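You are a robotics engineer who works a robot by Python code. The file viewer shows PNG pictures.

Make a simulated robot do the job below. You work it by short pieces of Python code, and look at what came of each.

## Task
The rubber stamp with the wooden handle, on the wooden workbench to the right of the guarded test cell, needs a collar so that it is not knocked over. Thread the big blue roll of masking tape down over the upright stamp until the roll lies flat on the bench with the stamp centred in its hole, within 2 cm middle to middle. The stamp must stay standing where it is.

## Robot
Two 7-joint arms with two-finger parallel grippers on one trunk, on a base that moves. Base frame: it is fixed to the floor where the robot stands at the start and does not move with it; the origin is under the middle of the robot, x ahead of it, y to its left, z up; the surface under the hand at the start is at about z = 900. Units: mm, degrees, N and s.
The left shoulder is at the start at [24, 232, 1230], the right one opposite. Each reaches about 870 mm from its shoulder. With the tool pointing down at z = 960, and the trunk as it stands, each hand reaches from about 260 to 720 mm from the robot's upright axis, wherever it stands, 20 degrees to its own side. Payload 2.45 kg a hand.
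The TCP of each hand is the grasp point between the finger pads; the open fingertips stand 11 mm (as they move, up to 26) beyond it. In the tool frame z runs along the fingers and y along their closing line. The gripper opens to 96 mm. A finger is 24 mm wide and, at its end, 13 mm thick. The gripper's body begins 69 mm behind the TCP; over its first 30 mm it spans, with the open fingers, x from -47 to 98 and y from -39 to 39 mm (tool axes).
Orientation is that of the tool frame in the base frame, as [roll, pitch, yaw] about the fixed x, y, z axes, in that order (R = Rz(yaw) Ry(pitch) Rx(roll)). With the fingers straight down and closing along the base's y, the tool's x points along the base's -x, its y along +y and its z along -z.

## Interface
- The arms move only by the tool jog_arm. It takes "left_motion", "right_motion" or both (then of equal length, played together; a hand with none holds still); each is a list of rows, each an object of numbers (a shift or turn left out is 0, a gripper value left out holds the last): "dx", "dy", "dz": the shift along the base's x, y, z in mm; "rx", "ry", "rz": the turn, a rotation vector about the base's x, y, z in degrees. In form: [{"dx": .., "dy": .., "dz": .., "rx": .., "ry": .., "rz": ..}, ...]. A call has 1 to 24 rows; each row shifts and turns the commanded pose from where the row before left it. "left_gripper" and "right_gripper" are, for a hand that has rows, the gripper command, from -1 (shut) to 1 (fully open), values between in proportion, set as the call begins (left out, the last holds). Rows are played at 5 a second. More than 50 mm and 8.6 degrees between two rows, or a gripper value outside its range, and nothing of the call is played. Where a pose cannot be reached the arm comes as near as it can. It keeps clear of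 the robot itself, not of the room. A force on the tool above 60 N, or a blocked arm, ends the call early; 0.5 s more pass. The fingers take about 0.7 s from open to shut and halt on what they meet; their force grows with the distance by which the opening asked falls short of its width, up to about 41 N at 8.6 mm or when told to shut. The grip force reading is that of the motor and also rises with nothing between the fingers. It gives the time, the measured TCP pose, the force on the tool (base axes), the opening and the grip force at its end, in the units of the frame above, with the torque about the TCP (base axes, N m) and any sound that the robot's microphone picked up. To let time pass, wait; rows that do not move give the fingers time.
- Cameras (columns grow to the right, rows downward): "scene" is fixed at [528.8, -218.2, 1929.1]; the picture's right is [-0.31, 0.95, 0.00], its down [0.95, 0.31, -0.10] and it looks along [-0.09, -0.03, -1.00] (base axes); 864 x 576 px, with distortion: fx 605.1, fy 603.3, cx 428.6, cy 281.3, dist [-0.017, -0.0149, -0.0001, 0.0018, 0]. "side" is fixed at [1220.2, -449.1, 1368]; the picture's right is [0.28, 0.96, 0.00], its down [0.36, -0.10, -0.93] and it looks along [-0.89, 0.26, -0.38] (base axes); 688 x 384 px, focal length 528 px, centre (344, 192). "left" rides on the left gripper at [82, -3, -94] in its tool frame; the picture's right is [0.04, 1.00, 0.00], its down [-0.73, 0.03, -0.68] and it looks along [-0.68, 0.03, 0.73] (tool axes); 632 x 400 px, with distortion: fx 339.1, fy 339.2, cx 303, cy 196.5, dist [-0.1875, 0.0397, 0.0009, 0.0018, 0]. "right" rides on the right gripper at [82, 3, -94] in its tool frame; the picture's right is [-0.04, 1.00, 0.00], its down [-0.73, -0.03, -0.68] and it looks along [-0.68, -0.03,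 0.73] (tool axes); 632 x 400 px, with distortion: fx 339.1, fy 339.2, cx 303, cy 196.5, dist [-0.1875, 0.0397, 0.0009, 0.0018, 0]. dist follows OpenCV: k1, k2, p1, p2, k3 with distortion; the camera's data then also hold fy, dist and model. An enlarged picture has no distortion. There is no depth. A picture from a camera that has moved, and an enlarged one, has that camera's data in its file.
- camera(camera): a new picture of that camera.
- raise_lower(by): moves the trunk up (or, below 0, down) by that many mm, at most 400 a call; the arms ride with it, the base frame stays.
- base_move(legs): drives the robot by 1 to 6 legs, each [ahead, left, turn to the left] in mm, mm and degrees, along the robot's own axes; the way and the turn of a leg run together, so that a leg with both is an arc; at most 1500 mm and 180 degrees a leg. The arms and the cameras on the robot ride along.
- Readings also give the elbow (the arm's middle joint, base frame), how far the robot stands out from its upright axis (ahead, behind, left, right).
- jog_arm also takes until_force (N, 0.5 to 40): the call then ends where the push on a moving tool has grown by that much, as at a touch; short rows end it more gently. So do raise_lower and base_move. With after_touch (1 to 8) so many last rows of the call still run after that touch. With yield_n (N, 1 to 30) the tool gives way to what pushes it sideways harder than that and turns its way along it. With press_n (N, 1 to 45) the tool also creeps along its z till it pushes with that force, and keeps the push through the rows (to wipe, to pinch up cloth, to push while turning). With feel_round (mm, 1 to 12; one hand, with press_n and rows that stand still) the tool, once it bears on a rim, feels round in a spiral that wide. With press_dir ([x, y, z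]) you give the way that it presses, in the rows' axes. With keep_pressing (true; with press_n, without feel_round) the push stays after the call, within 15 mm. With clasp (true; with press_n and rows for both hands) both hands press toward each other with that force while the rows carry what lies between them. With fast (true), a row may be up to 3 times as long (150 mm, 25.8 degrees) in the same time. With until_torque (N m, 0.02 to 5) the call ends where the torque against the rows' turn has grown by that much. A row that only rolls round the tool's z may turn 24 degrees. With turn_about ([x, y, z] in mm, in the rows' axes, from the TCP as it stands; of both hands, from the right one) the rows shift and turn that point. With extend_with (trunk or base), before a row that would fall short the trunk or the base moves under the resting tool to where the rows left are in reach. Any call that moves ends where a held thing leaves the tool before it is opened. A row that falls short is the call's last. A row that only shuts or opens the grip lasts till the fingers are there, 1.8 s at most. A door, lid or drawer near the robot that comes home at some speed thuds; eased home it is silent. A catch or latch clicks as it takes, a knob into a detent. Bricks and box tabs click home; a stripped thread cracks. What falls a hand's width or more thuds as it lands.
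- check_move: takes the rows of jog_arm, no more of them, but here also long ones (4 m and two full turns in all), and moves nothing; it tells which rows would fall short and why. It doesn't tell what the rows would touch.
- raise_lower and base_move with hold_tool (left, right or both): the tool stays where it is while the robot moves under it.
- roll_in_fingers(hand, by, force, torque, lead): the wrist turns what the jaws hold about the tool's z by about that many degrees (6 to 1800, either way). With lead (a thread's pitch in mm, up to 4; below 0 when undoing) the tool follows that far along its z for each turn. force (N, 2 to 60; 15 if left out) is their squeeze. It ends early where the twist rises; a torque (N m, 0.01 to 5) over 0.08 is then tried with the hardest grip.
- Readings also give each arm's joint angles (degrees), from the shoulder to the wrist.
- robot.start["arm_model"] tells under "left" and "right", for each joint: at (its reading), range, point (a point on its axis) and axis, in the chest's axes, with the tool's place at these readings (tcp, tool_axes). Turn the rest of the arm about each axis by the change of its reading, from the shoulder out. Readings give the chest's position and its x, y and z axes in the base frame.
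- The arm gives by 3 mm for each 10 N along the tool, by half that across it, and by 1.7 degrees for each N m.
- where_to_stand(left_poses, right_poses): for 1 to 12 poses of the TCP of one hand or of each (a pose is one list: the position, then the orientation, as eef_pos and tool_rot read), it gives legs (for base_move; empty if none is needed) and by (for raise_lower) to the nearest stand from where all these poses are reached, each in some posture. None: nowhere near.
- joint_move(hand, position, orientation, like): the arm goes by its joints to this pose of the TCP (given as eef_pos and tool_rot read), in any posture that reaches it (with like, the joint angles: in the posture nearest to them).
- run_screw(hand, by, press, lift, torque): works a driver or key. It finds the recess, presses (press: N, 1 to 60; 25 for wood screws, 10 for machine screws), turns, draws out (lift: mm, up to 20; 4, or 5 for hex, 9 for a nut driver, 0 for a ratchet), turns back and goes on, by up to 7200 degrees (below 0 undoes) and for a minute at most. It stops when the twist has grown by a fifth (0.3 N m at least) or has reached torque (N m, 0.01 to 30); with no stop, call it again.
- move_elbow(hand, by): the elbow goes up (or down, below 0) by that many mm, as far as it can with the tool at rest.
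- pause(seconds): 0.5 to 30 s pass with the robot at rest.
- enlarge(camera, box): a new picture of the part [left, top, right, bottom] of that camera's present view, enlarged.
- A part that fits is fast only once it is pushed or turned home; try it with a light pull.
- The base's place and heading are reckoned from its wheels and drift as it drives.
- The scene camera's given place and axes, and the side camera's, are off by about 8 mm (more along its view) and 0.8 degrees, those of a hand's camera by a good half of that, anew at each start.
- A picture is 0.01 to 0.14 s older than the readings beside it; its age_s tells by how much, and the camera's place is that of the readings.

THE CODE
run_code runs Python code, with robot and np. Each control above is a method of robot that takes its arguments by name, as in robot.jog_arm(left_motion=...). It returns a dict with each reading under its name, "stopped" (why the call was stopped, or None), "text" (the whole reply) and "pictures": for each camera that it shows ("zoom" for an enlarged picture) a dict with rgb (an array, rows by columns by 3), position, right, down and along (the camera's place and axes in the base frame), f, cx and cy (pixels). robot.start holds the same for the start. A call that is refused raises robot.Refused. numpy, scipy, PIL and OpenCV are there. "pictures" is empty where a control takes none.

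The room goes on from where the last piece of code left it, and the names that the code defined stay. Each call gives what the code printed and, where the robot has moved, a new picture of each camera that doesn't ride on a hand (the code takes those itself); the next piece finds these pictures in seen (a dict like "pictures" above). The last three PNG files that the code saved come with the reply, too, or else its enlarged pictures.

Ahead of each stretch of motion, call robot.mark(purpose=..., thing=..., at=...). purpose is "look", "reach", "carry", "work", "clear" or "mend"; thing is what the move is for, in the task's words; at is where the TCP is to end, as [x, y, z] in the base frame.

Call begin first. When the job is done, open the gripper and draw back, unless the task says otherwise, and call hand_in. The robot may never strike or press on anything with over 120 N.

Request:
begin()

```text
The code runs in /workdir/runs/start0.
time_s: 0.0
left_eef_pos: [444.5, 82.2, 1169.4]
left_tool_rot: [180.0, 0.0, -180.0]
left_force: [0.1, 0.0, 1.0]
left_torque: [-0.04, -0.01, 0.04]
left_opening: 96.0
left_finger_force: 0.1
left_joint angles: [104.2, 29.1, -81.8, 101.4, -75.8, 101.7, -105.4]
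left_elbow: [326.6, 374.1, 1307.4]
right_eef_pos: [273.8, -534.9, 1250.2]
right_tool_rot: [-180.0, 0.0, -179.9]
right_force: [0.5, 0.2, 0.4]
right_torque: [0.01, 0.02, 0.01]
right_opening: 96.2
right_finger_force: 0.1
right_joint angles: [113.2, -4.0, 69.5, 105.0, 62.4, 103.9, 71.5]
right_elbow: [337.8, -236.3, 1368.7]
trunk travel left (down, up): [-397.0, 170.0]
robot x, y, heading: [3.2, 2.2, -0.1]
stands out: [492.0, 276.0, 438.0, 605.0]
chest position: [9.1, -0.8, 1228.2]
chest axes: [[0.9997, 0.0, -0.0236], [0.0, 1.0, 0.0009], [0.0236, -0.0009, 0.9997]]
at 0 s; pictures: scene, side
```

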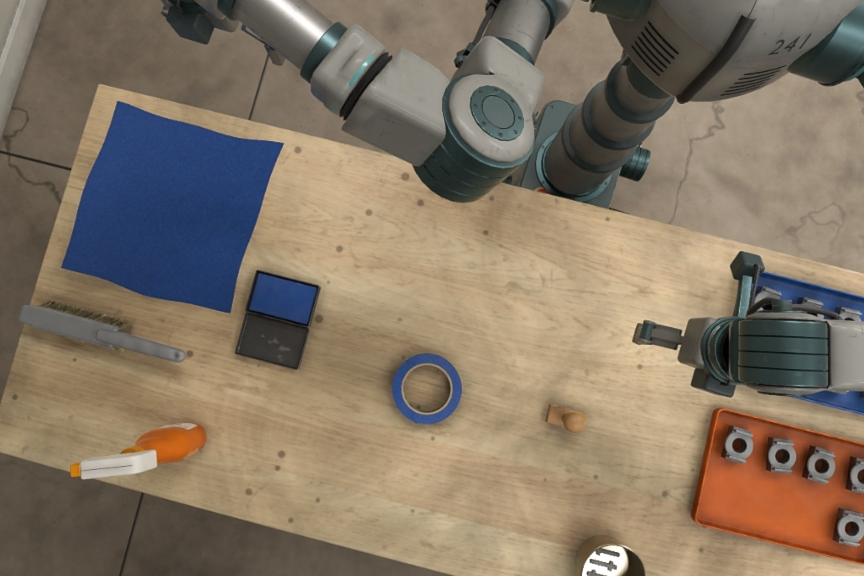

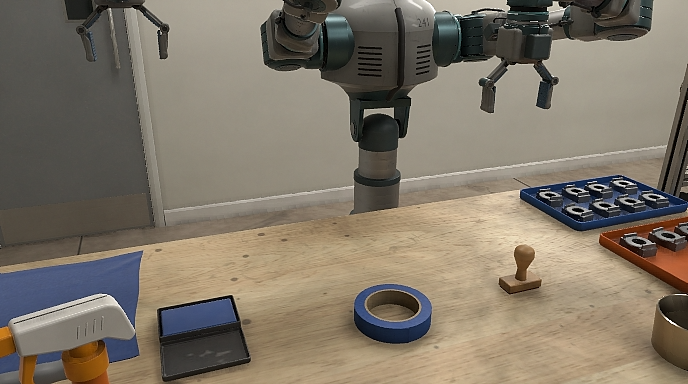

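```python
import numpy as np, cv2
from PIL import Image
print(robot.start.keys())
for k,v in robot.start['pictures'].items():
    print(k,{a:b for a,b in v.items() if a!='rgb'})
Z={}
for name,cam,box in [('sr','scene',[377,345,477,435]),('ss','scene',[520,380,610,455]),('dr','side',[335,265,450,355]),('ds','side',[475,230,565,305])]:
    r=robot.enlarge(camera=cam,box=box)
    Z[name]=r['pictures']['zoom']
    print(name,Z[name]['rgb'].shape,{a:b for a,b in Z[name].items() if a!='rgb'})
for k in ['sr','ss']:
    Image.fromarray(Z[k]['rgb']).save(k+'.png')
print(robot.start['arm_model'])
```

```text
dict_keys(['stopped', 'text', 'time_s', 'left_eef_pos', 'left_tool_rot', 'left_force', 'left_torque', 'left_opening', 'left_finger_force', 'left_joint angles', 'left_elbow', 'right_eef_pos', 'right_tool_rot', 'right_force', 'right_torque', 'right_opening', 'right_finger_force', 'right_joint angles', 'right_elbow', 'trunk travel left (down, up)', 'robot x, y, heading', 'stands out', 'chest position', 'chest axes', 'pictures', 'arm_model'])
scene {'position': array([ 528.8, -218.2, 1929.1]), 'right': array([-0.3092,  0.951 ,  0.    ]), 'down': array([ 0.9464,  0.3077, -0.0977]), 'along': array([-0.0929, -0.0302, -0.9952]), 'f': 605.1, 'cx': 428.6, 'cy': 281.3, 'fy': 603.3, 'dist': array([-0.017 , -0.0149, -0.0001,  0.0018,  0.    ]), 'model': 'radial', 'age_s': 0.041}
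right {'position': array([ 190.9, -532. , 1342.8]), 'right': array([ 3.880e-02,  9.992e-01, -6.000e-04]), 'down': array([ 0.7337, -0.0281,  0.6788]), 'along': array([ 0.6783, -0.0267, -0.7342]), 'f': 339.1, 'cx': 303.0, 'cy': 196.5, 'fy': 339.2, 'dist': array([-0.1875,  0.0397,  0.0009,  0.0018,  0.    ]), 'model': 'radial', 'age_s': 0.043}
left {'position': array([ 363.5,   79. , 1261.3]), 'right': array([-0.0396,  0.9992,  0.0018]), 'down': array([0.7333, 0.0279, 0.6794]), 'along': array([ 0.6787,  0.0283, -0.7338]), 'f': 339.1, 'cx': 303.0, 'cy': 196.5, 'fy': 339.2, 'dist': array([-0.1875,  0.0397,  0.0009,  0.0018,  0.    ]), 'model': 'radial', 'age_s': 0.026}
side {'position': array([1220.2, -449.1, 1368. ]), 'right': array([0.2768, 0.9609, 0.    ]), 'down': array([ 0.3639, -0.1048, -0.9255]), 'along': array([-0.8894,  0.2562, -0.3787]), 'f': 527.5, 'cx': 344.0, 'cy': 192.0, 'age_s': 0.027}
sr (576, 864, 3) {'position': array([ 528.8, -218.2, 1929.1]), 'right': array([-0.3092,  0.951 ,  0.    ]), 'down': array([ 0.9464,  0.3077, -0.0977]), 'along': array([-0.0929, -0.0302, -0.9952]), 'f': 3847.8, 'cx': 442.7, 'cy': -406.3, 'age_s': 0.041}
ss (576, 864, 3) {'position': array([ 528.8, -218.2, 1929.1]), 'right': array([-0.3092,  0.951 ,  0.    ]), 'down': array([ 0.9464,  0.3077, -0.0977]), 'along': array([-0.0929, -0.0302, -0.9952]), 'f': 4604.5, 'cx': -606.8, 'cy': -753.5, 'age_s': 0.041}
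dr (384, 688, 3) {'position': array([1220.2, -449.1, 1368. ]), 'right': array([0.2768, 0.9609, 0.    ]), 'down': array([ 0.3639, -0.1048, -0.9255]), 'along': array([-0.8894,  0.2562, -0.3787]), 'f': 2250.7, 'cx': 137.1, 'cy': -311.5, 'age_s': 0.027}
ds (384, 688, 3) {'position': array([1220.2, -449.1, 1368. ]), 'right': array([0.2768, 0.9609, 0.    ]), 'down': array([ 0.3639, -0.1048, -0.9255]), 'along': array([-0.8894,  0.2562, -0.3787]), 'f': 2700.9, 'cx': -557.1, 'cy': -194.6, 'age_s': 0.027}
{'left': {'at': [104.22, 29.08, -81.76, 101.37, -75.79, 101.75, -105.42], 'range': [[-66.0, 170.0], [-23.0, 147.0], [-147.0, 147.0], [2.0, 144.0], [-164.0, 164.0], [-115.0, 115.0], [-172.0, 172.0]], 'point': [[15.2, 162.6, 1.0], [15.2, 233.6, 1.0], [102.3, 283.6, 23.4], [318.8, 374.1, 83.5], [372.4, 287.8, 113.0], [427.3, 84.5, 158.6], [428.7, 84.4, 103.7]], 'axis': [[0.0, -1.0, 0.0009], [-0.2494, 0.0009, 0.9684], [-0.8464, -0.4862, -0.2176], [0.3143, -0.1262, -0.9409], [-0.2547, 0.9436, -0.2117], [0.9637, 0.2658, 0.0254], [-0.0267, 0.0012, 0.9996]], 'slides': [False, False, False, False, False, False, False], 'tcp': [432.8, 84.2, -47.9], 'tool_axes': [[-0.9996, 0.0, -0.0267], [0.0, 1.0, -0.0012], [0.0267, -0.0012, -0.9996]]}, 'right': {'at': [113.15, -4.01, 69.5, 105.02, 62.44, 103.92, 71.5], 'range': [[-66.0, 170.0], [-23.0, 147.0], [-147.0, 147.0], [2.0, 144.0], [-164.0, 164.0], [-115.0, 115.0], [-172.0, 172.0]], 'point': [[15.2, -160.2, 1.3], [15.2, -231.2, 1.4], [109.5, -224.0, 42.2], [327.1, -235.5, 147.8], [321.6, -334.1, 185.9], [254.1, -532.3, 236.3], [255.5, -532.4, 181.3]], 'axis': [[0.0, -1.0, 0.0009], [0.3968, -0.0009, -0.9179], [0.9157, 0.0704, 0.3957], [0.3941, -0.3502, -0.8497], [-0.3134, -0.9204, 0.234], [0.9483, -0.3163, 0.0256], [0.0264, -0.0017, -0.9996]], 'slides':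 [False, False, False, False, False, False, False], 'tcp': [259.5, -532.7, 29.8], 'tool_axes': [[-0.9996, -0.0011, -0.0264], [-0.001, 1.0, -0.0018], [0.0264, -0.0017, -0.9996]]}}
at 0 s; pictures: sr.png, ss.png
```

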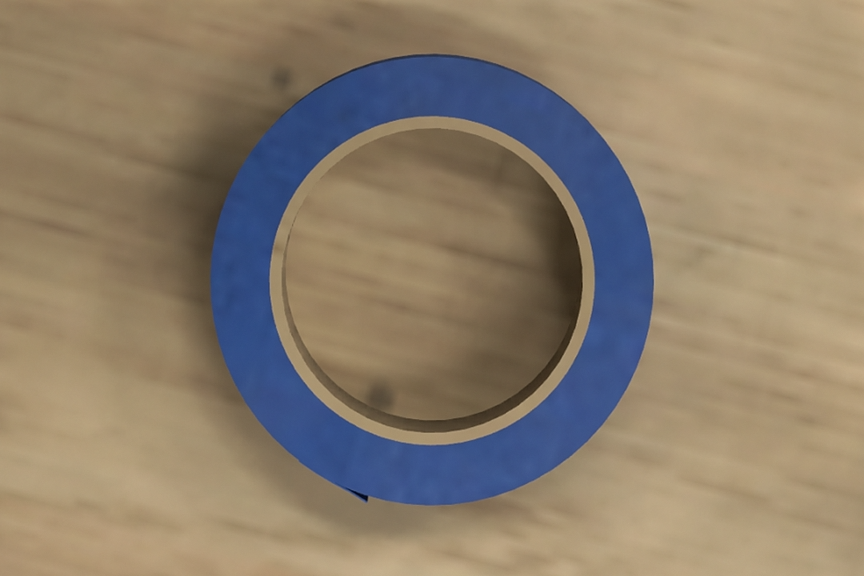

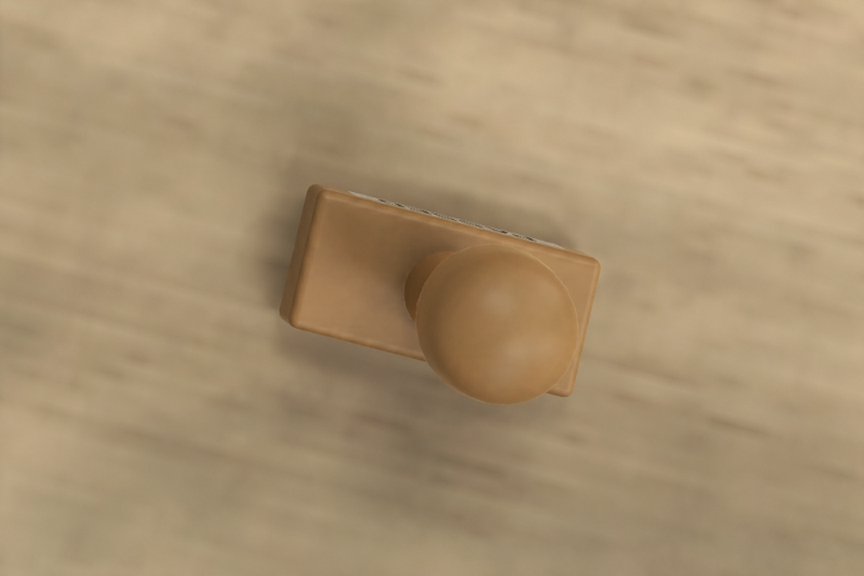

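```python
im=np.vstack([Z['dr']['rgb'],Z['ds']['rgb']])
Image.fromarray(im).save('side2.png')
L0=robot.camera(camera='left')['pictures']['left']
R0=robot.camera(camera='right')['pictures']['right']
Image.fromarray(L0['rgb']).save('L0.png');Image.fromarray(R0['rgb']).save('R0.png')
```

```text
at 0 s; pictures: side2.png, L0.png, R0.png
```

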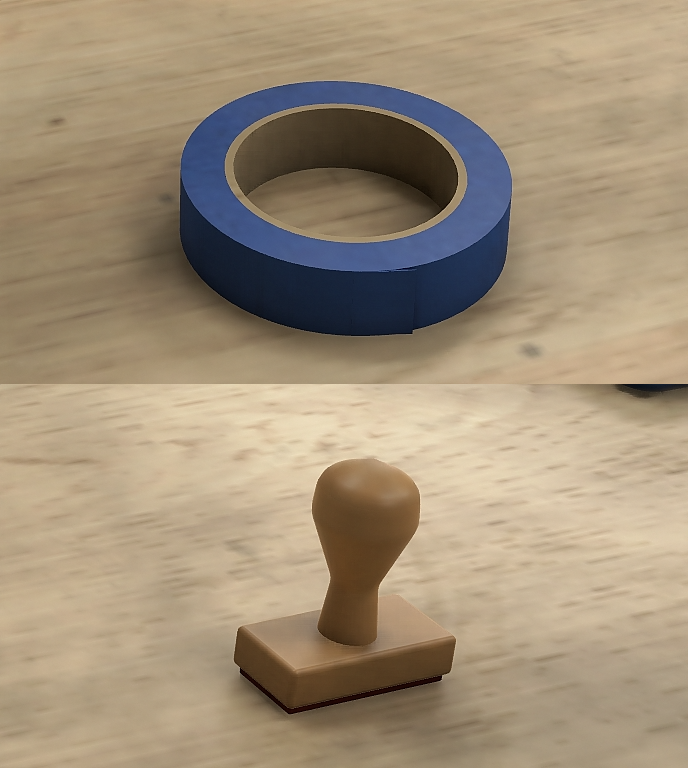

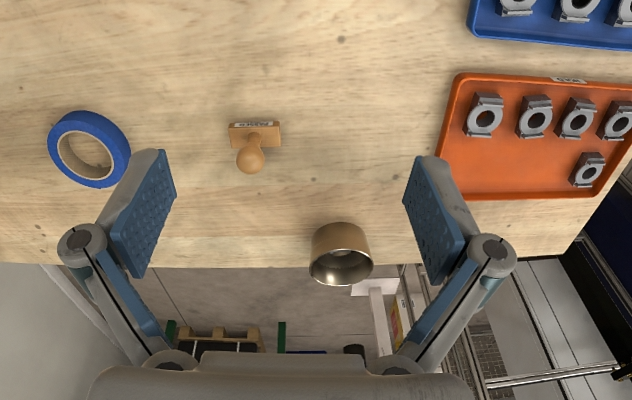

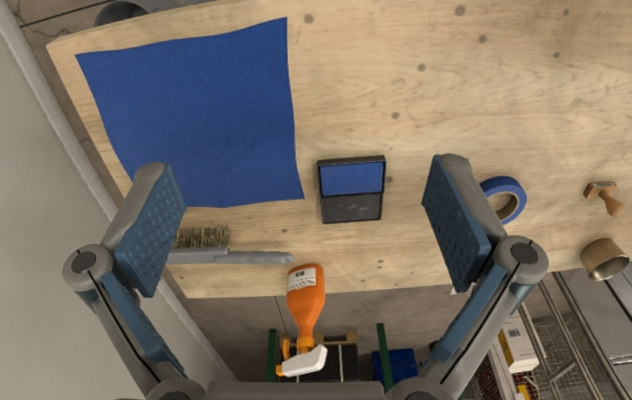

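```python
for name,cam,box in [('lr','left',[30,100,150,200]),('ls','left',[210,110,300,185]),('rs','right',[565,165,632,230])]:
    r=robot.enlarge(camera=cam,box=box)
    Z[name]=r['pictures']['zoom']
    print(name,Z[name]['rgb'].shape,{a:b for a,b in Z[name].items() if a!='rgb'})
    Image.fromarray(Z[name]['rgb']).save(name+'.png')
def ray(p,u,v):
    if 'dist' in p and p.get('dist') is not None:
        K=np.array([[p['f'],0,p['cx']],[0,p.get('fy',p['f']),p['cy']],[0,0,1]])
        x,y=cv2.undistortPointsIter(np.array([[[u,v]]],float),K,np.array(p['dist'],float),None,None,(3,100,1e-9))[0,0]
    else:
        x,y=(u-p['cx'])/p['f'],(v-p['cy'])/p['f']
    d=np.array(p['along'])+x*np.array(p['right'])+y*np.array(p['down'])
    return np.array(p['position'],float),d/np.linalg.norm(d)
def onz(p,u,v,z):
    o,d=ray(p,u,v); return o+d*(z-o[2])/d[2]
def tri(*obs):
    A=np.zeros((3,3));b=np.zeros(3);R=[]
    for p,u,v in obs:
        o,d=ray(p,u,v);M=np.eye(3)-np.outer(d,d);A+=M;b+=M@o;R.append((o,M))
    X=np.linalg.solve(A,b)
    return X.round(1),[round(float(np.linalg.norm(M@(X-o))),1) for o,M in R]
def proj(p,X):
    X=np.atleast_2d(X)-np.array(p['position'])
    x=X@np.array(p['right']);y=X@np.array(p['down']);z=X@np.array(p['along'])
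    x=x/z;y=y/z
    if 'dist' in p and p.get('dist') is not None:
        k1,k2,p1,p2,k3=p['dist'];r2=x*x+y*y;g=1+k1*r2+k2*r2*r2+k3*r2**3
        x,y=x*g+2*p1*x*y+p2*(r2+2*x*x),y*g+p1*(r2+2*y*y)+2*p2*x*y
    return np.c_[p['cx']+p['f']*x,p['cy']+p.get('fy',p['f'])*y]
print('roll top centre',tri((Z['sr'],432.5,280.5),(Z['dr'],346,171)))
print('knob',tri((Z['ss'],497,324),(Z['ds'],366,505-384)))
for z in (900,930):
    print(z,onz(Z['sr'],432.5,280.5,z),np.linalg.norm(onz(Z['sr'],211,280,z)-onz(Z['sr'],654,280,z)),np.linalg.norm(onz(Z['sr'],282,280,z)-onz(Z['sr'],583,280,z)))
```

```text
lr (396, 632, 3) {'position': array([ 363.5,   79. , 1261.3]), 'right': array([-0.0396,  0.9992,  0.0018]), 'down': array([0.7333, 0.0279, 0.6794]), 'along': array([ 0.6787,  0.0283, -0.7338]), 'f': 1135.8, 'cx': 1125.4, 'cy': 383.3, 'age_s': 0.026}
ls (396, 632, 3) {'position': array([ 363.5,   79. , 1261.3]), 'right': array([-0.0396,  0.9992,  0.0018]), 'down': array([0.7333, 0.0279, 0.6794]), 'along': array([ 0.6787,  0.0283, -0.7338]), 'f': 1731.5, 'cx': 568.0, 'cy': 454.5, 'age_s': 0.026}
rs (396, 632, 3) {'position': array([ 190.9, -532. , 1342.8]), 'right': array([ 3.880e-02,  9.992e-01, -6.000e-04]), 'down': array([ 0.7337, -0.0281,  0.6788]), 'along': array([ 0.6783, -0.0267, -0.7342]), 'f': 1692.3, 'cx': -1423.3, 'cy': 194.4, 'age_s': 0.043}
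roll top centre (array([ 605.6, -196.2,  916.5]), [0.2, 0.2])
knob (array([580.4,  39.2, 953.9]), [1.2, 1.2])
900 [ 606.89327453 -195.63821008  900.        ] 117.00407645384047 79.49938377563426
930 [ 604.61672392 -196.29592429  930.        ] 113.59321036345544 77.18184270744943
at 0 s; pictures: lr.png, ls.png, rs.png
```

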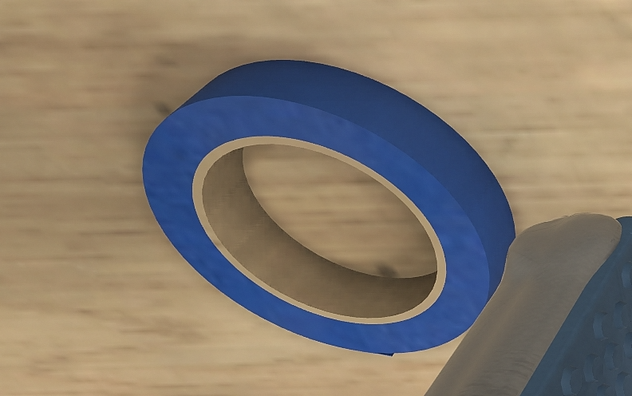

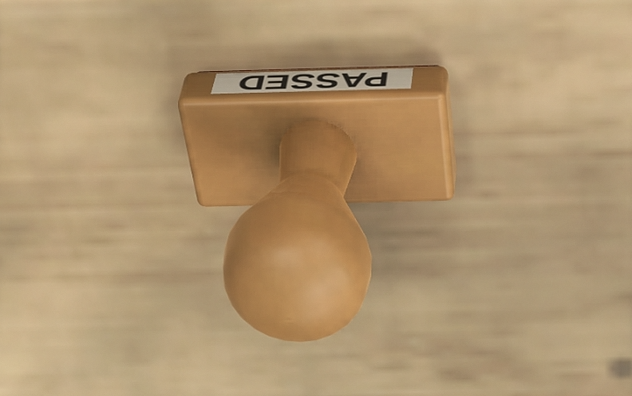

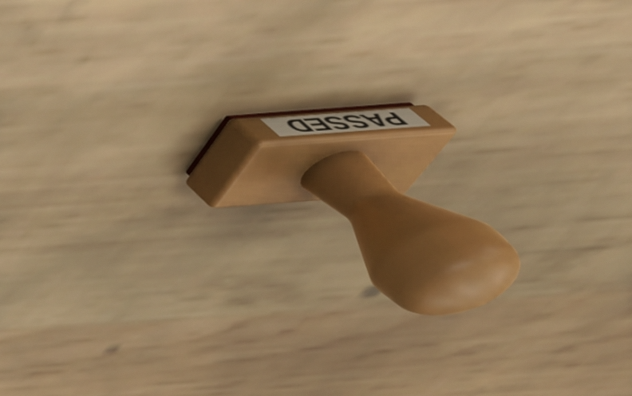

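```python
for name,cam,box in [('gl','side',[465,40,575,120]),('gr','side',[65,0,185,70]),('gs','scene',[620,290,740,380])]:
    r=robot.enlarge(camera=cam,box=box)
    Z[name]=r['pictures']['zoom']
    print(name,Z[name]['rgb'].shape,{a:b for a,b in Z[name].items() if a in('f','cx','cy')})
    im=Image.fromarray(Z[name]['rgb'])
    if cam=='side': im=im.resize((1376,768),Image.LANCZOS)
    im.save(name+'.png')
```

```text
gl (384, 688, 3) {'f': 2532.1, 'cx': -500.8, 'cy': 729.6}
gr (384, 688, 3) {'f': 2893.8, 'cx': 1545.4, 'cy': 1053.3}
gs (576, 864, 3) {'f': 3844.2, 'cx': -1168.8, 'cy': -55.8}
at 0 s; pictures: gl.png, gr.png, gs.png
```

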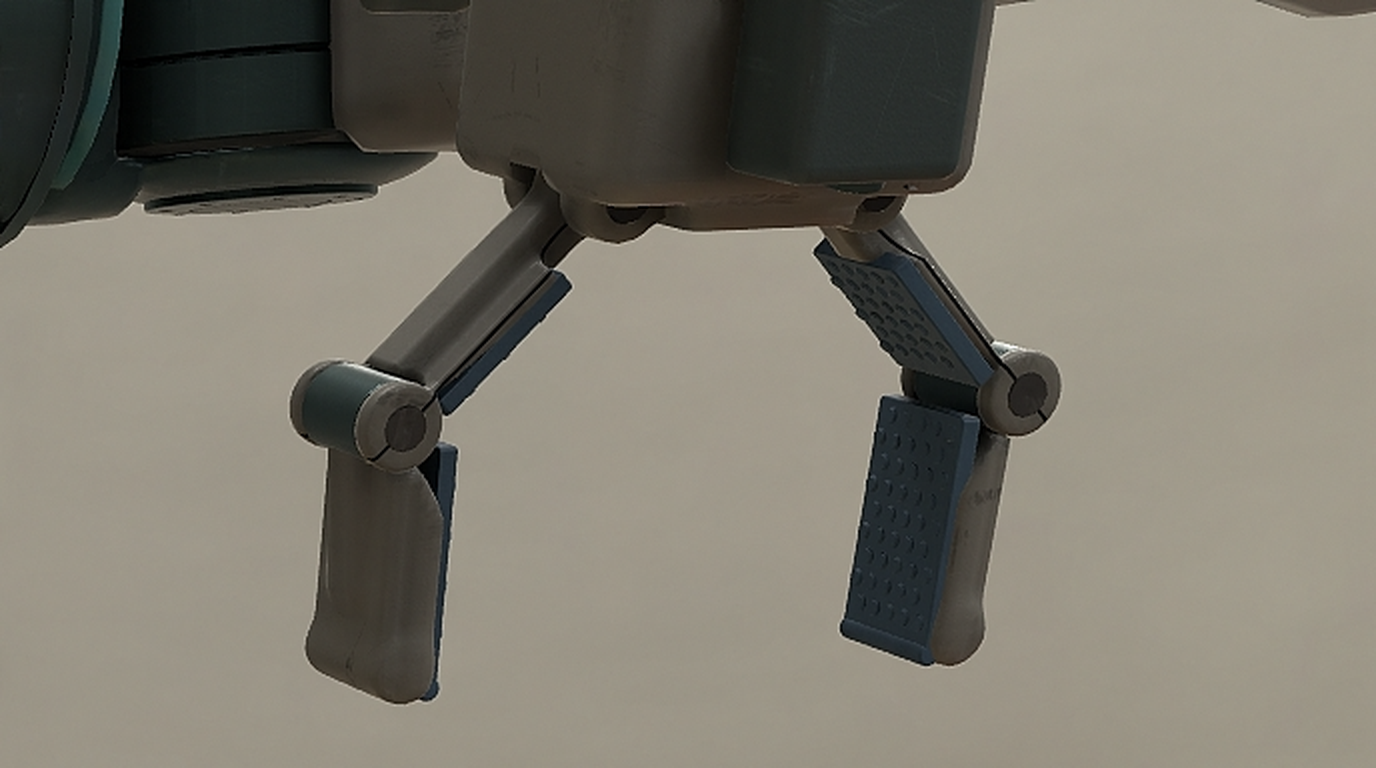

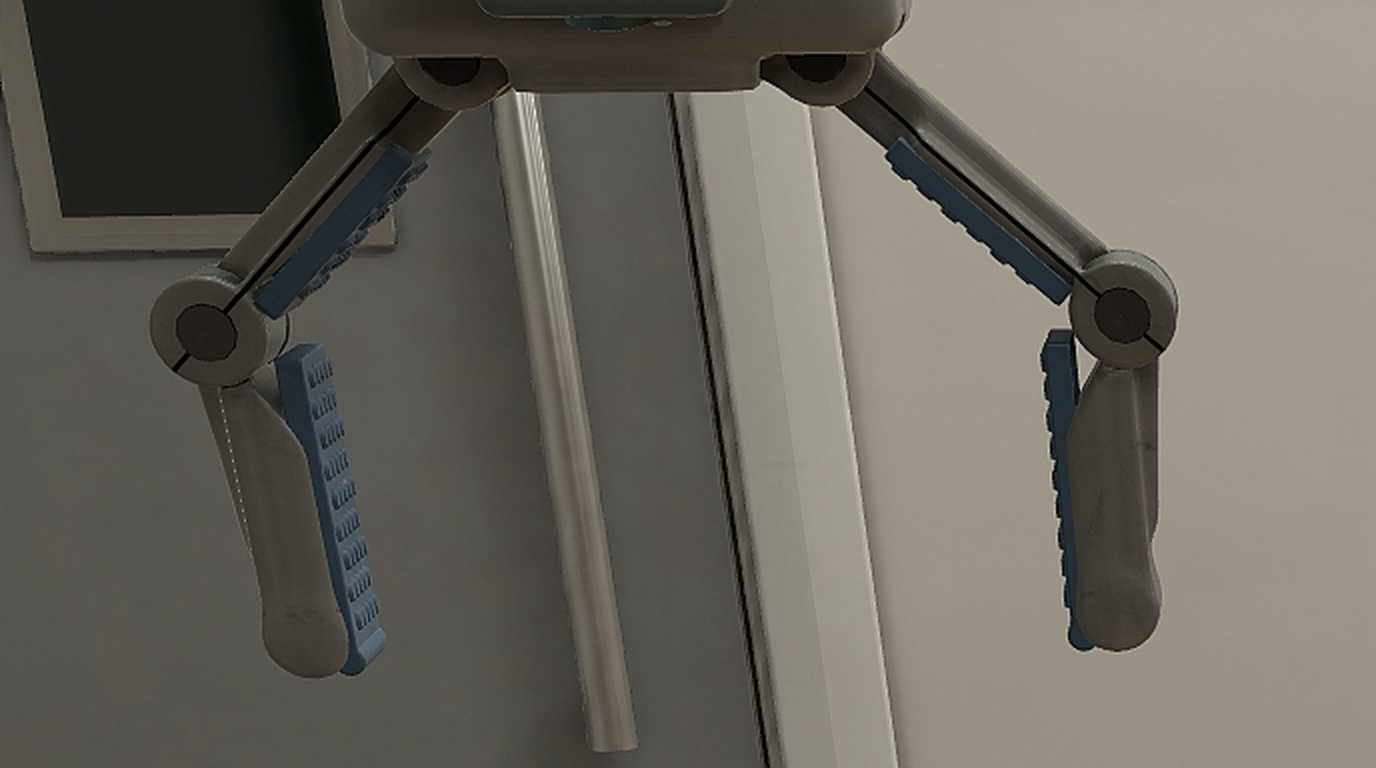

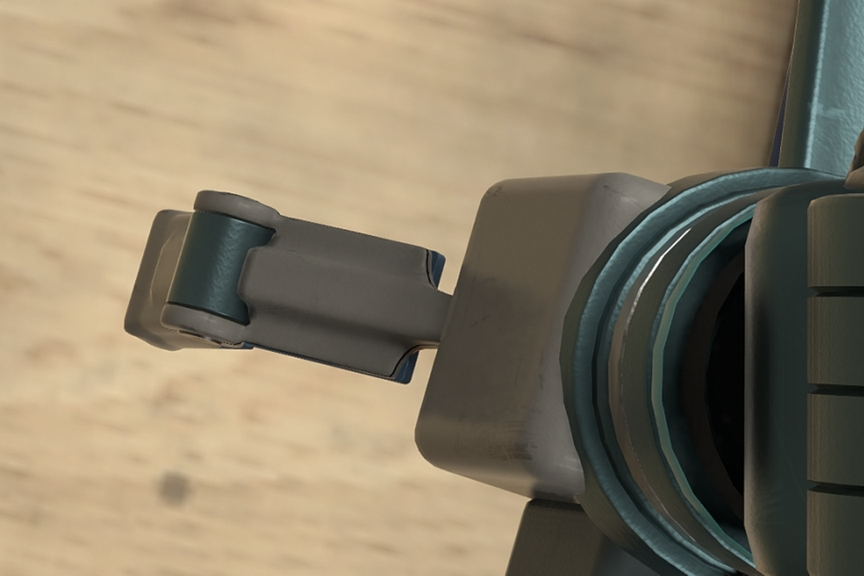

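```python
def onx(p,u,v,x):
    o,d=ray(p,u,v); return o+d*(x-o[0])/d[0]
tcp=np.array(robot.start['right_eef_pos'])
for n,(u,v) in dict(kL=(206,332),kLout=(150,328),kR=(1122,315),kRout=(1177,315),pL=(447,57),pR=(817,55),tipL=(310,678),tipR=(1118,651),padLtop=(300,350),padLbot=(360,660),padRtop=(1048,345),padRbot=(1068,635),outL=(262,630),outR=(1160,610),palm=(635,92)).items():
    print(n,(onx(Z['gr'],u/2,v/2,286)-tcp).round(1))
# stamp top corners
S=Z
print('top corner (-x,-y)',tri((S['ss'],322,187),(S['ds'],238,628-384)),tri((S['ls'],180,99),(S['rs'],263,140)),tri((S['ss'],322,187),(S['ds'],238,628-384),(S['ls'],180,99),(S['rs'],263,140)))
print('top corner (-x,+y)',tri((S['ss'],602,261),(S['ds'],396,593-384)),tri((S['ls'],446,93),(S['rs'],457,128)),tri((S['ss'],602,261),(S['ds'],396,593-384),(S['ls'],446,93),(S['rs'],457,128)))
print('top corner (+x,-y)',tri((S['ss'],290,326),(S['ds'],295,673-384)),tri((S['ls'],199,207),(S['rs'],213,208)),tri((S['ss'],290,326),(S['ds'],295,673-384),(S['ls'],199,207),(S['rs'],213,208)))
print('top corner (+x,+y)',tri((S['ss'],571,398),(S['ds'],457,636-384)),tri((S['ss'],571,398),(S['ds'],457,636-384),(S['ls'],455,200)))
print('knob',tri((Z['ss'],497,324),(Z['ds'],366,505-384),(S['ls'],297,268),(S['rs'],445,258)),tri((S['ls'],297,268),(S['rs'],445,258)))
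print('foot corner',tri((S['ds'],240,673-384),(S['rs'],226,116)),tri((S['ds'],290,713-384),(S['rs'],187,173)))
print('tab',tri((S['sr'],367,501),(S['dr'],414,269),(S['lr'],393,355)),tri((S['sr'],367,501),(S['lr'],393,355)))
print('knot',tri((S['sr'],379,397),(S['lr'],386,271)),tri((S['sr'],281,78),(S['lr'],163,108),(S['dr'],165,199)))
```

```text
kL [ 12.2 -70.6  39.9]
kLout [ 12.2 -77.7  40.7]
kR [12.2 53.2 39.2]
kRout [12.2 60.9 39. ]
pL [ 12.2 -33.   76.2]
pR [12.2 16.  75.8]
tipL [ 12.2 -65.1  -8.4]
tipR [12.2 46.7 -9. ]
padLtop [ 12.2 -58.7  37.2]
padLbot [ 12.2 -58.   -6.1]
padRtop [12.2 42.3 35.3]
padRbot [12.2 39.9 -6.4]
outL [ 12.2 -70.3  -1.4]
outR [12.2 53.4 -3.2]
palm [12.2 -9.  71.2]
top corner (-x,-y) (array([566.8,   7.3, 906.3]), [0.7, 0.7]) (array([571. ,   1.4, 926.1]), [1.3, 1.3]) (array([572.6,   2.7, 918.9]), [6.4, 7.3, 2.7, 5.9])
top corner (-x,+y) (array([562.8,  69.4, 906.9]), [1.4, 1.4]) (array([567.6,  60.3, 926.3]), [1.7, 1.7]) (array([569. ,  63.2, 919.2]), [7.1, 7.0, 3.0, 5.7])
top corner (+x,-y) (array([597.3,   8.9, 907.7]), [0.9, 0.9]) (array([600. ,   2.6, 926.8]), [1.8, 1.8]) (array([602.3,   4.3, 919.6]), [6.0, 7.0, 2.7, 6.0])
top corner (+x,+y) (array([592.9,  71.1, 908. ]), [1.3, 1.3]) (array([597.3,  65.5, 915.4]), [6.1, 3.5, 4.9])
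knob (array([584.9,  34.1, 964.2]), [5.6, 6.5, 3.5, 4.6]) (array([582.6,  31.6, 970.6]), [0.8, 0.8])
foot corner (array([579.4,   3.9, 902.7]), [5.6, 5.6]) (array([604.8,   5.8, 903.3]), [5.5, 5.5])
tab (array([ 667.4, -196.3,  922.8]), [4.1, 2.7, 3.7]) (array([ 664. , -193.7,  930.2]), [1.9, 1.9])
knot (array([ 641. , -198.4,  906.8]), [2.2, 2.2]) (array([ 574.1, -251.8,  897.8]), [5.3, 4.6, 2.8])
at 0 s; pictures: none, as the robot has not moved
```

```python
P0=robot.start['pictures']
for n,(u,v) in dict(tray_far=(622,178),tray_r=(687,200),post=(668,190)).items():
    print(n,onz(P0['side'],u,v,900).round())
for uv in [(632,150),(565,255),(100,268)]:
    print('left cam table edge',onz(L0,*uv,900).round())
for uv in [(100,85),(610,208),(864,270),(480,576)]:
    print('scene table edge',onz(P0['scene'],*uv,900).round())
print('cup',onz(L0,340,240,900).round())
print(robot.where_to_stand(left_poses=[[560,-197,935,180,0,93.5],[533,32,935,180,0,93.5],[533,32,1040,180,0,93.5]])['text'])
print(robot.where_to_stand(right_poses=[[560,-197,935,180,0,-86.5],[533,32,935,180,0,-86.5],[533,32,1040,180,0,-86.5]])['text'])
r=robot.check_move(right_motion=[dict(dx=286,dy=336,dz=-240,rz=93.4),dict(dz=-78),dict(dz=105),dict(dx=-27,dy=231),dict(dz=-105)])
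print(r['text'])
r=robot.check_move(right_motion=[dict(dx=286,dy=336,dz=-240,rz=93.4),dict(dz=-78),dict(dz=105),dict(dx=-27,dy=231),dict(dz=-105)],left_motion=[dict(dy=150),{},{},{},{}])
print(r['text'])
z=robot.enlarge(camera='side',box=[520,0,688,260])['pictures']['zoom'];Image.fromarray(z['rgb']).save('a.png')
z=robot.enlarge(camera='left',box=[380,150,632,400])['pictures']['zoom'];Image.fromarray(z['rgb']).save('b.png')
```

```text
tray_far [225. 562. 900.]
tray_r [381. 599. 900.]
post [321. 607. 900.]
left cam table edge [580. 594. 900.]
left cam table edge [838. 629. 900.]
left cam table edge [ 908. -307.  900.]
scene table edge [ 278. -918.  900.]
scene table edge [214.   9. 900.]
scene table edge [181. 460. 900.]
scene table edge [870. -19. 900.]
cup [793. 158. 900.]
legs: [[0.0, -300.0, 0.0]]
by: -100.0
legs: [[0.0, 75.0, 0.0]]
by: -100.0
right hand would fall short: row 1, 2, 3, 4, 5 (row 1: the arm would meet the robot's body; short by 149.0 mm and 27.0 degrees; another posture of the arm reaches the last pose; with extend_with the robot looks for a place from which the rows are in reach)
right hand would fall short: row 1, 2, 3, 4, 5 (row 1: the arm would meet the robot's body; short by 149.0 mm and 27.0 degrees; another posture of the arm reaches the last pose; with extend_with the robot looks for a place from which the rows are in reach)
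at 0 s; pictures: scene, side, a.png, b.png
```

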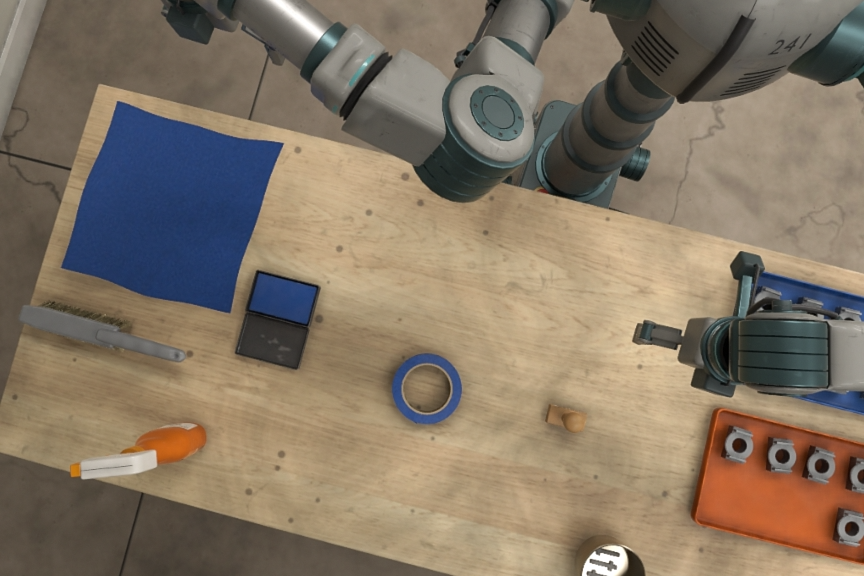

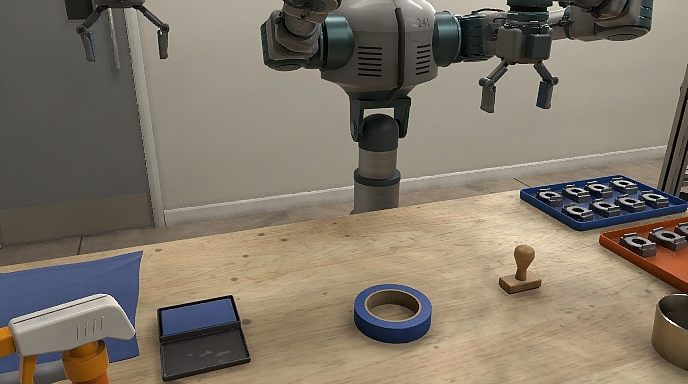

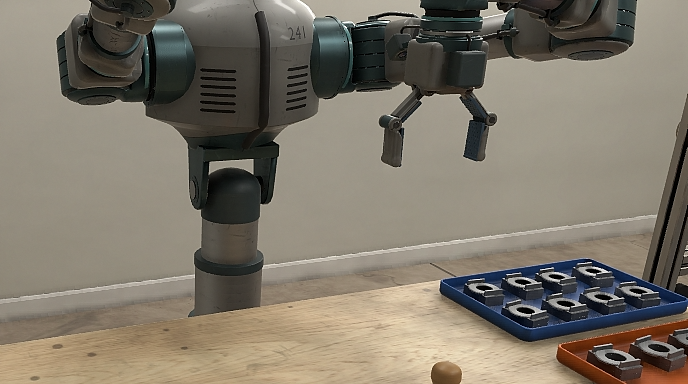

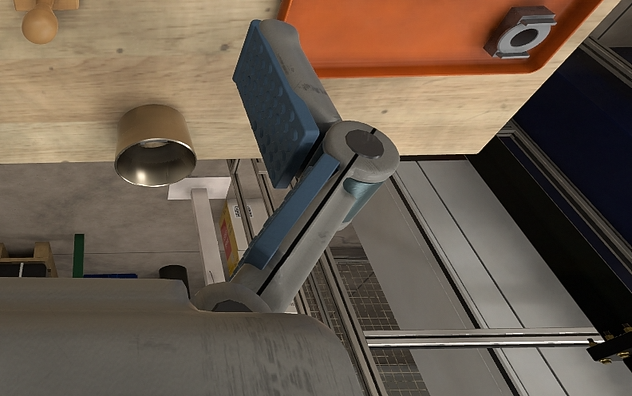

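```python
from scipy.spatial.transform import Rotation as Rot
print(robot.where_to_stand(left_poses=[[560,-197,935,180,0,-86.5],[560,-197,1040,180,0,-86.5],[533,32,935,180,0,-86.5],[533,32,1040,180,0,-86.5]])['text'])
p0=np.array(robot.start['left_eef_pos'])
def test(a,b,psi,side=-1):
    pts=[(607+48*side,-195,1010),(607+48*side,-195,930),(607+48*side,-195,1035),(584+52*side,34,1035),(584+52*side,34,930)]
    Rz=Rot.from_euler('z',-psi,degrees=True).as_matrix()
    rows=[];prev=p0
    for i,p in enumerate(pts):
        q=Rz@(np.array(p,float)-[a,b,0]);d=q-prev;prev=q
        rows.append(dict(dx=d[0],dy=d[1],dz=d[2],rz=(93.5-psi) if i==0 else 0))
    return robot.check_move(left_motion=rows)['text']
for c in [(0,0,0),(0,-100,0),(0,-150,0),(0,-200,0),(0,-250,0),(0,-300,0),(0,0,-15),(0,0,-25)]:
    print(c,test(*c))
```

```text
legs: [[-75.0, -225.0, 0.0], [0.0, 0.0, -30.0]]
by: 0.0
(0, 0, 0) left hand would fall short: row 1, 2, 3 (row 1: joint 2 at its end (1 is at the shoulder); short by 36.0 mm and 9.0 degrees; another posture of the arm reaches the last pose; with extend_with the robot looks for a place from which the rows are in reach)
(0, -100, 0) every row is in reach
(0, -150, 0) every row is in reach
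(0, -200, 0) every row is in reach
(0, -250, 0) every row is in reach
(0, -300, 0) every row is in reach
(0, 0, -15) every row is in reach
(0, 0, -25) every row is in reach
at 0 s; pictures: scene, side
```

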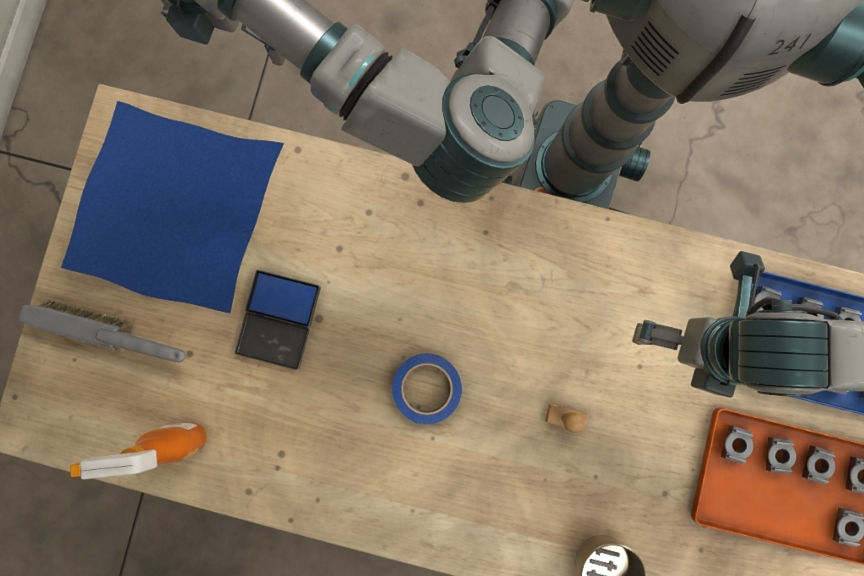

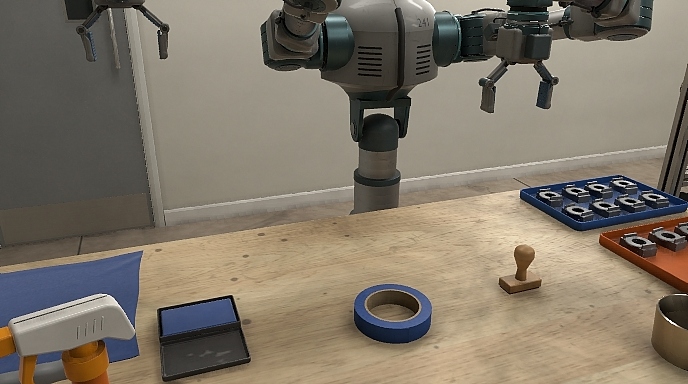

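```python
robot.mark(purpose="reach",thing="big blue roll of masking tape",at=[444,-118,1169])
r=robot.base_move(legs=[[0,-200,0]])
print(r['text'])
cur=r
def shot(cam='left'):
    r=robot.camera(camera=cam); return r['pictures'][cam]
def zoom(cam,box):
    return robot.enlarge(camera=cam,box=[int(b) for b in box])['pictures']['zoom']
def save(p,n,s=1):
    im=Image.fromarray(p['rgb'] if isinstance(p,dict) else p)
    if s!=1: im=im.resize((int(im.width*s),int(im.height*s)),Image.LANCZOS)
    im.save(n+'.png')
L1=shot();save(L1,'L1')
c=proj(L1,[608,-196,915])[0];Z['lr1']=zoom('left',[c[0]-60,c[1]-55,c[0]+60,c[1]+55]);save(Z['lr1'],'lr1')
c=proj(L1,[586,34,935])[0];Z['ls1']=zoom('left',[c[0]-50,c[1]-40,c[0]+50,c[1]+40]);save(Z['ls1'],'ls1')
```

```text
time_s: 2.2
left_eef_pos: [444.9, -124.9, 1169.4]
left_tool_rot: [179.8, -0.1, 179.8]
left_force: [-0.4, -1.0, 0.2]
left_torque: [0.03, -0.04, 0.0]
left_opening: 96.0
left_finger_force: 0.0
left_joint angles: [104.3, 28.9, -81.8, 101.2, -75.7, 101.9, -105.4]
left_elbow: [330.6, 169.5, 1305.2]
right_eef_pos: [271.2, -741.1, 1247.6]
right_tool_rot: [179.8, -0.2, 179.8]
right_force: [-0.1, -0.1, -0.3]
right_torque: [0.0, -0.01, 0.01]
right_opening: 96.2
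right_finger_force: 0.1
right_joint angles: [113.1, -3.9, 69.6, 104.9, 62.4, 104.0, 71.5]
right_elbow: [337.5, -439.4, 1368.7]
trunk travel left (down, up): [-397.0, 170.0]
robot x, y, heading: [0.3, -204.3, -0.2]
stands out: [492.0, 282.0, 435.0, 607.0]
chest position: [8.0, -205.5, 1229.5]
chest axes: [[0.9997, -0.004, -0.0236], [0.004, 1.0, 0.0024], [0.0236, -0.0025, 0.9997]]
at 2 s; pictures: scene, side, L1.png, lr1.png, ls1.png
```

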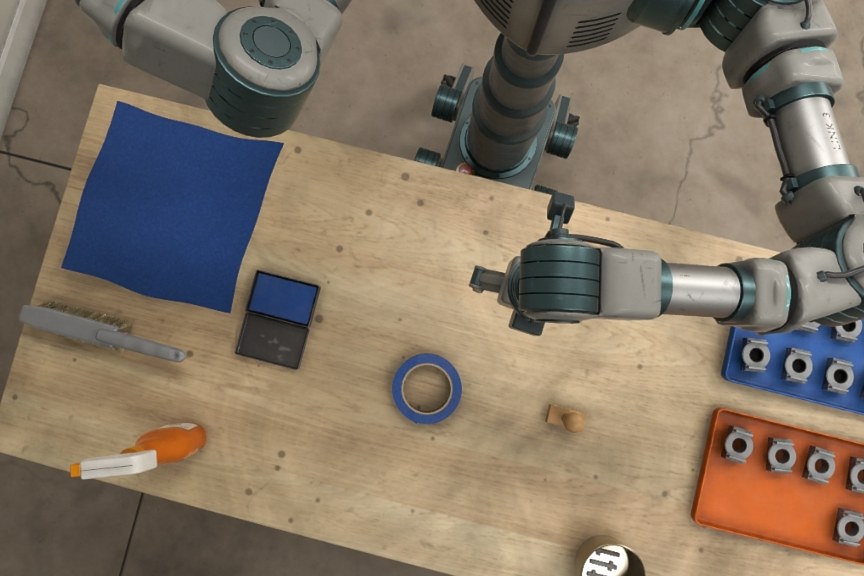

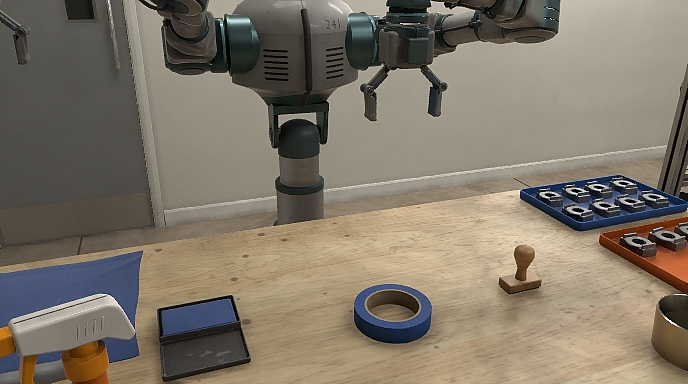

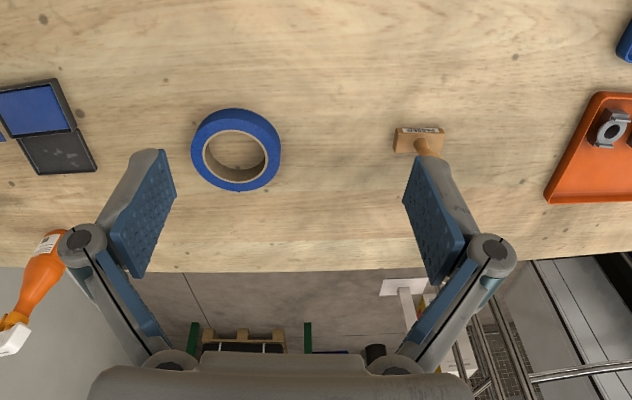

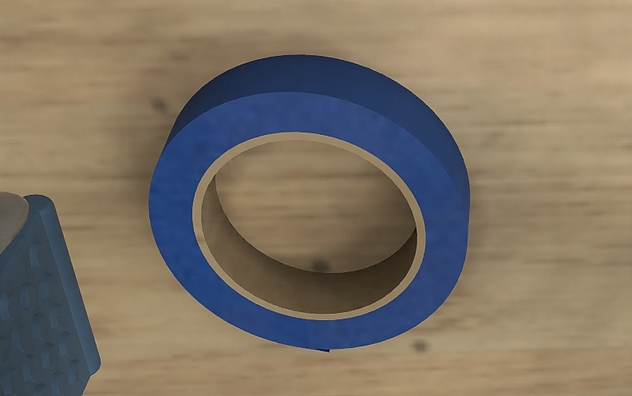

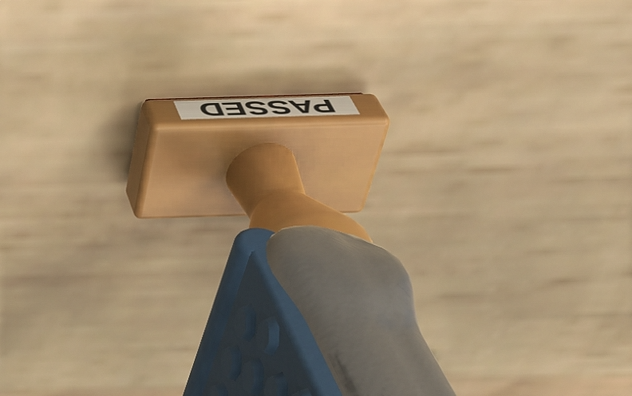

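```python
from scipy.optimize import least_squares
def core_contour(p):
    a=cv2.GaussianBlur(p['rgb'].astype(np.float32),(0,0),0.7)
    m=((a[...,2]-a[...,0])>15).astype(np.uint8)
    cs,h=cv2.findContours(m,cv2.RETR_CCOMP,cv2.CHAIN_APPROX_NONE)
    holes=[c for c,hh in zip(cs,h[0]) if hh[3]>=0]
    return max(holes,key=cv2.contourArea)[:,0,:].astype(float)
def circ(P):
    A=np.c_[2*P[:,0],2*P[:,1],np.ones(len(P))];s=np.linalg.lstsq(A,(P[:,:2]**2).sum(1),rcond=None)[0]
    R=np.sqrt(s[2]+s[0]**2+s[1]**2);return s[:2].round(1),round(R,2),round(np.std(np.hypot(*(P[:,:2]-s[:2]).T)),2)
for k in ['sr','dr','lr','lr1']:
    c=core_contour(Z[k])[::5]
    print(k,[ (z,circ(np.array([onz(Z[k],u,v,z) for u,v in c]))) for z in (920,925,930)])
for n,a,b in [('c1',(180,99),(153,125)),('c2',(446,93),(389,118)),('c3',(199,207),(137,218)),('lab1',(211,95),(181,120)),('lab2',(412,88),(360,114))]:
    print(n,tri((Z['ls'],*a),(Z['ls1'],*b)))
```

```text
sr [(920, (array([ 605.2, -196.4]), np.float64(42.23), np.float64(0.07))), (925, (array([ 604.8, -196.5]), np.float64(42.03), np.float64(0.07))), (930, (array([ 604.4, -196.6]), np.float64(41.82), np.float64(0.07)))]
dr [(920, (array([ 609.1, -198.4]), np.float64(42.03), np.float64(0.2))), (925, (array([ 615.9, -201.2]), np.float64(41.56), np.float64(0.19))), (930, (array([ 622.8, -204. ]), np.float64(41.09), np.float64(0.19)))]
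lr [(920, (array([ 617.1, -203.6]), np.float64(41.85), np.float64(0.14))), (925, (array([ 613.4, -199.5]), np.float64(41.24), np.float64(0.14))), (930, (array([ 609.7, -195.4]), np.float64(40.63), np.float64(0.13)))]
lr1 [(920, (array([ 615.7, -201.7]), np.float64(41.66), np.float64(0.12))), (925, (array([ 612. , -200.6]), np.float64(41.05), np.float64(0.11))), (930, (array([ 608.3, -199.5]), np.float64(40.44), np.float64(0.11)))]
c1 (array([578.2,  -1.6, 911.4]), [0.3, 0.3])
c2 (array([574.9,  59.8, 910.3]), [0.3, 0.3])
c3 (array([6.065e+02, 1.000e-01, 9.134e+02]), [0.6, 0.6])
lab1 (array([577. ,   5.6, 910.9]), [0.4, 0.4])
lab2 (array([574. ,  52. , 910.1]), [0.3, 0.3])
at 2 s; pictures: none, as the robot has not moved
```

```python
def Rof(r): return Rot.from_euler('xyz',r['left_tool_rot'],degrees=True)
def prof(n,ramp=3):
    w=np.array([min(i+1,n-i,ramp+1) for i in range(n)],float);return w/w.sum()
def rows_to(pos,Rt,n,ramp=3,frm=None):
    frm=frm or cur
    d=np.array(pos,float)-np.array(frm['left_eef_pos']);rv=(Rt*Rof(frm).inv()).as_rotvec(degrees=True) if Rt is not None else np.zeros(3)
    return [dict(dx=float(d[0]*w),dy=float(d[1]*w),dz=float(d[2]*w),rx=float(rv[0]*w),ry=float(rv[1]*w),rz=float(rv[2]*w)) for w in prof(n,ramp)]
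def brief(r):
    print({k:(np.round(r[k],2).tolist() if k!='stopped' else r[k]) for k in ['stopped','time_s','left_eef_pos','left_tool_rot','left_force','left_torque','left_opening','left_finger_force','left_joint angles','chest position']})
    print([l for l in r['text'].split('\n') if not l.startswith(('left_','right_','chest','trunk','robot x','stands','time_s'))])
Rg=Rot.from_euler('xyz',[180,0,-86.7],degrees=True)
tgt=[563,-203,995]
rows=rows_to(tgt,Rg,14,2)
print(robot.check_move(left_motion=rows)['text'])
robot.mark(purpose="reach",thing="big blue roll of masking tape",at=[563,-203,930])
cur=robot.jog_arm(left_motion=rows,left_gripper=0.0);brief(cur)
L2=shot();save(L2,'L2');st2=cur
```

```text
every row is in reach
{'stopped': None, 'time_s': 5.9, 'left_eef_pos': [560.1, -200.5, 995.5], 'left_tool_rot': [-180.0, 0.1, -87.0], 'left_force': [0.0, 0.2, 0.0], 'left_torque': [-0.03, 0.0, 0.04], 'left_opening': 48.6, 'left_finger_force': 0.0, 'left_joint angles': [90.7, 9.7, -93.6, 68.6, -89.4, 86.3, -27.9], 'chest position': [8.6, -203.7, 1230.0]}
["left joints allow a turn about the tool's z of: [140.0, -200.0]"]
at 6 s; pictures: scene, side, L2.png
```

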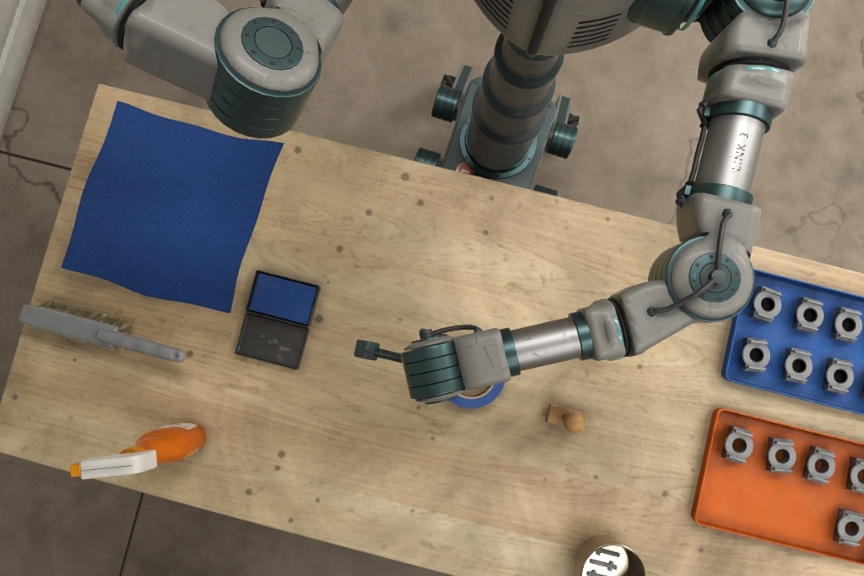

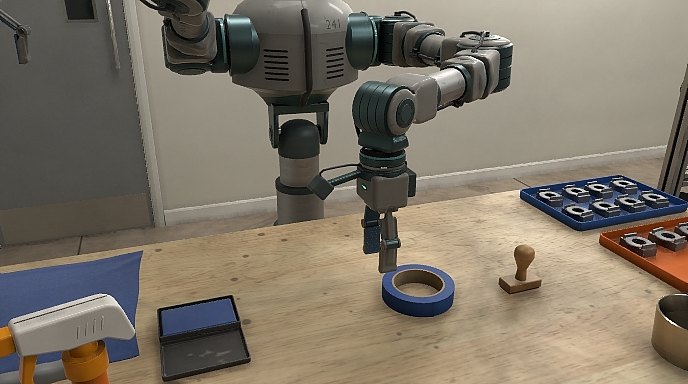

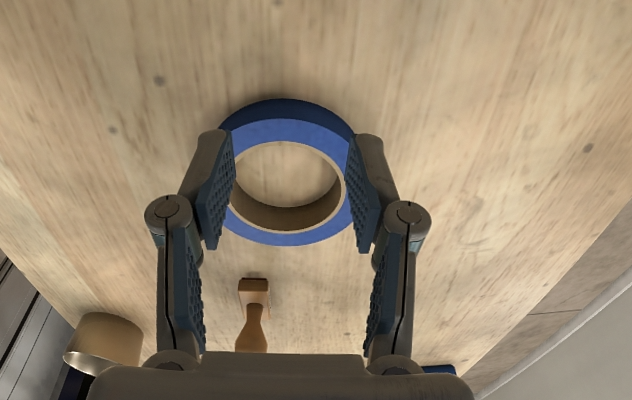

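```python
Z['lr2']=zoom('left',[205,90,375,255]);save(Z['lr2'],'lr2',2)
Z['ls2']=zoom('left',[210,265,300,360]);save(Z['ls2'],'ls2',2)
Z['dr2']=zoom('side',[365,245,475,325])
Z['ds2']=zoom('side',[475,230,565,305])
Z['ss2']=zoom('scene',[520,380,610,455])
save(np.vstack([Z['dr2']['rgb'],Z['ds2']['rgb']]),'d2')
L2b=shot()
def blue(p):
    a=cv2.GaussianBlur(p['rgb'].astype(np.float32),(0,0),0.7);return (a[...,2]-a[...,1])>35
for p in (L2,L2b):
    print(np.argwhere(blue(p)[80:260]).mean(0))
g=lambda p:cv2.cvtColor(p['rgb'],cv2.COLOR_RGB2GRAY).astype(np.float32)
print(cv2.phaseCorrelate(g(Z['ss'])[160:430,260:630],g(Z['ss2'])[160:430,260:630]))
```

```text
[ 91.9107224  292.10404362]
[ 91.66175783 292.21037868]
((0.31293761866734826, 0.022921671123924625), 0.7394058779116031)
at 6 s; pictures: lr2.png, ls2.png, d2.png
```

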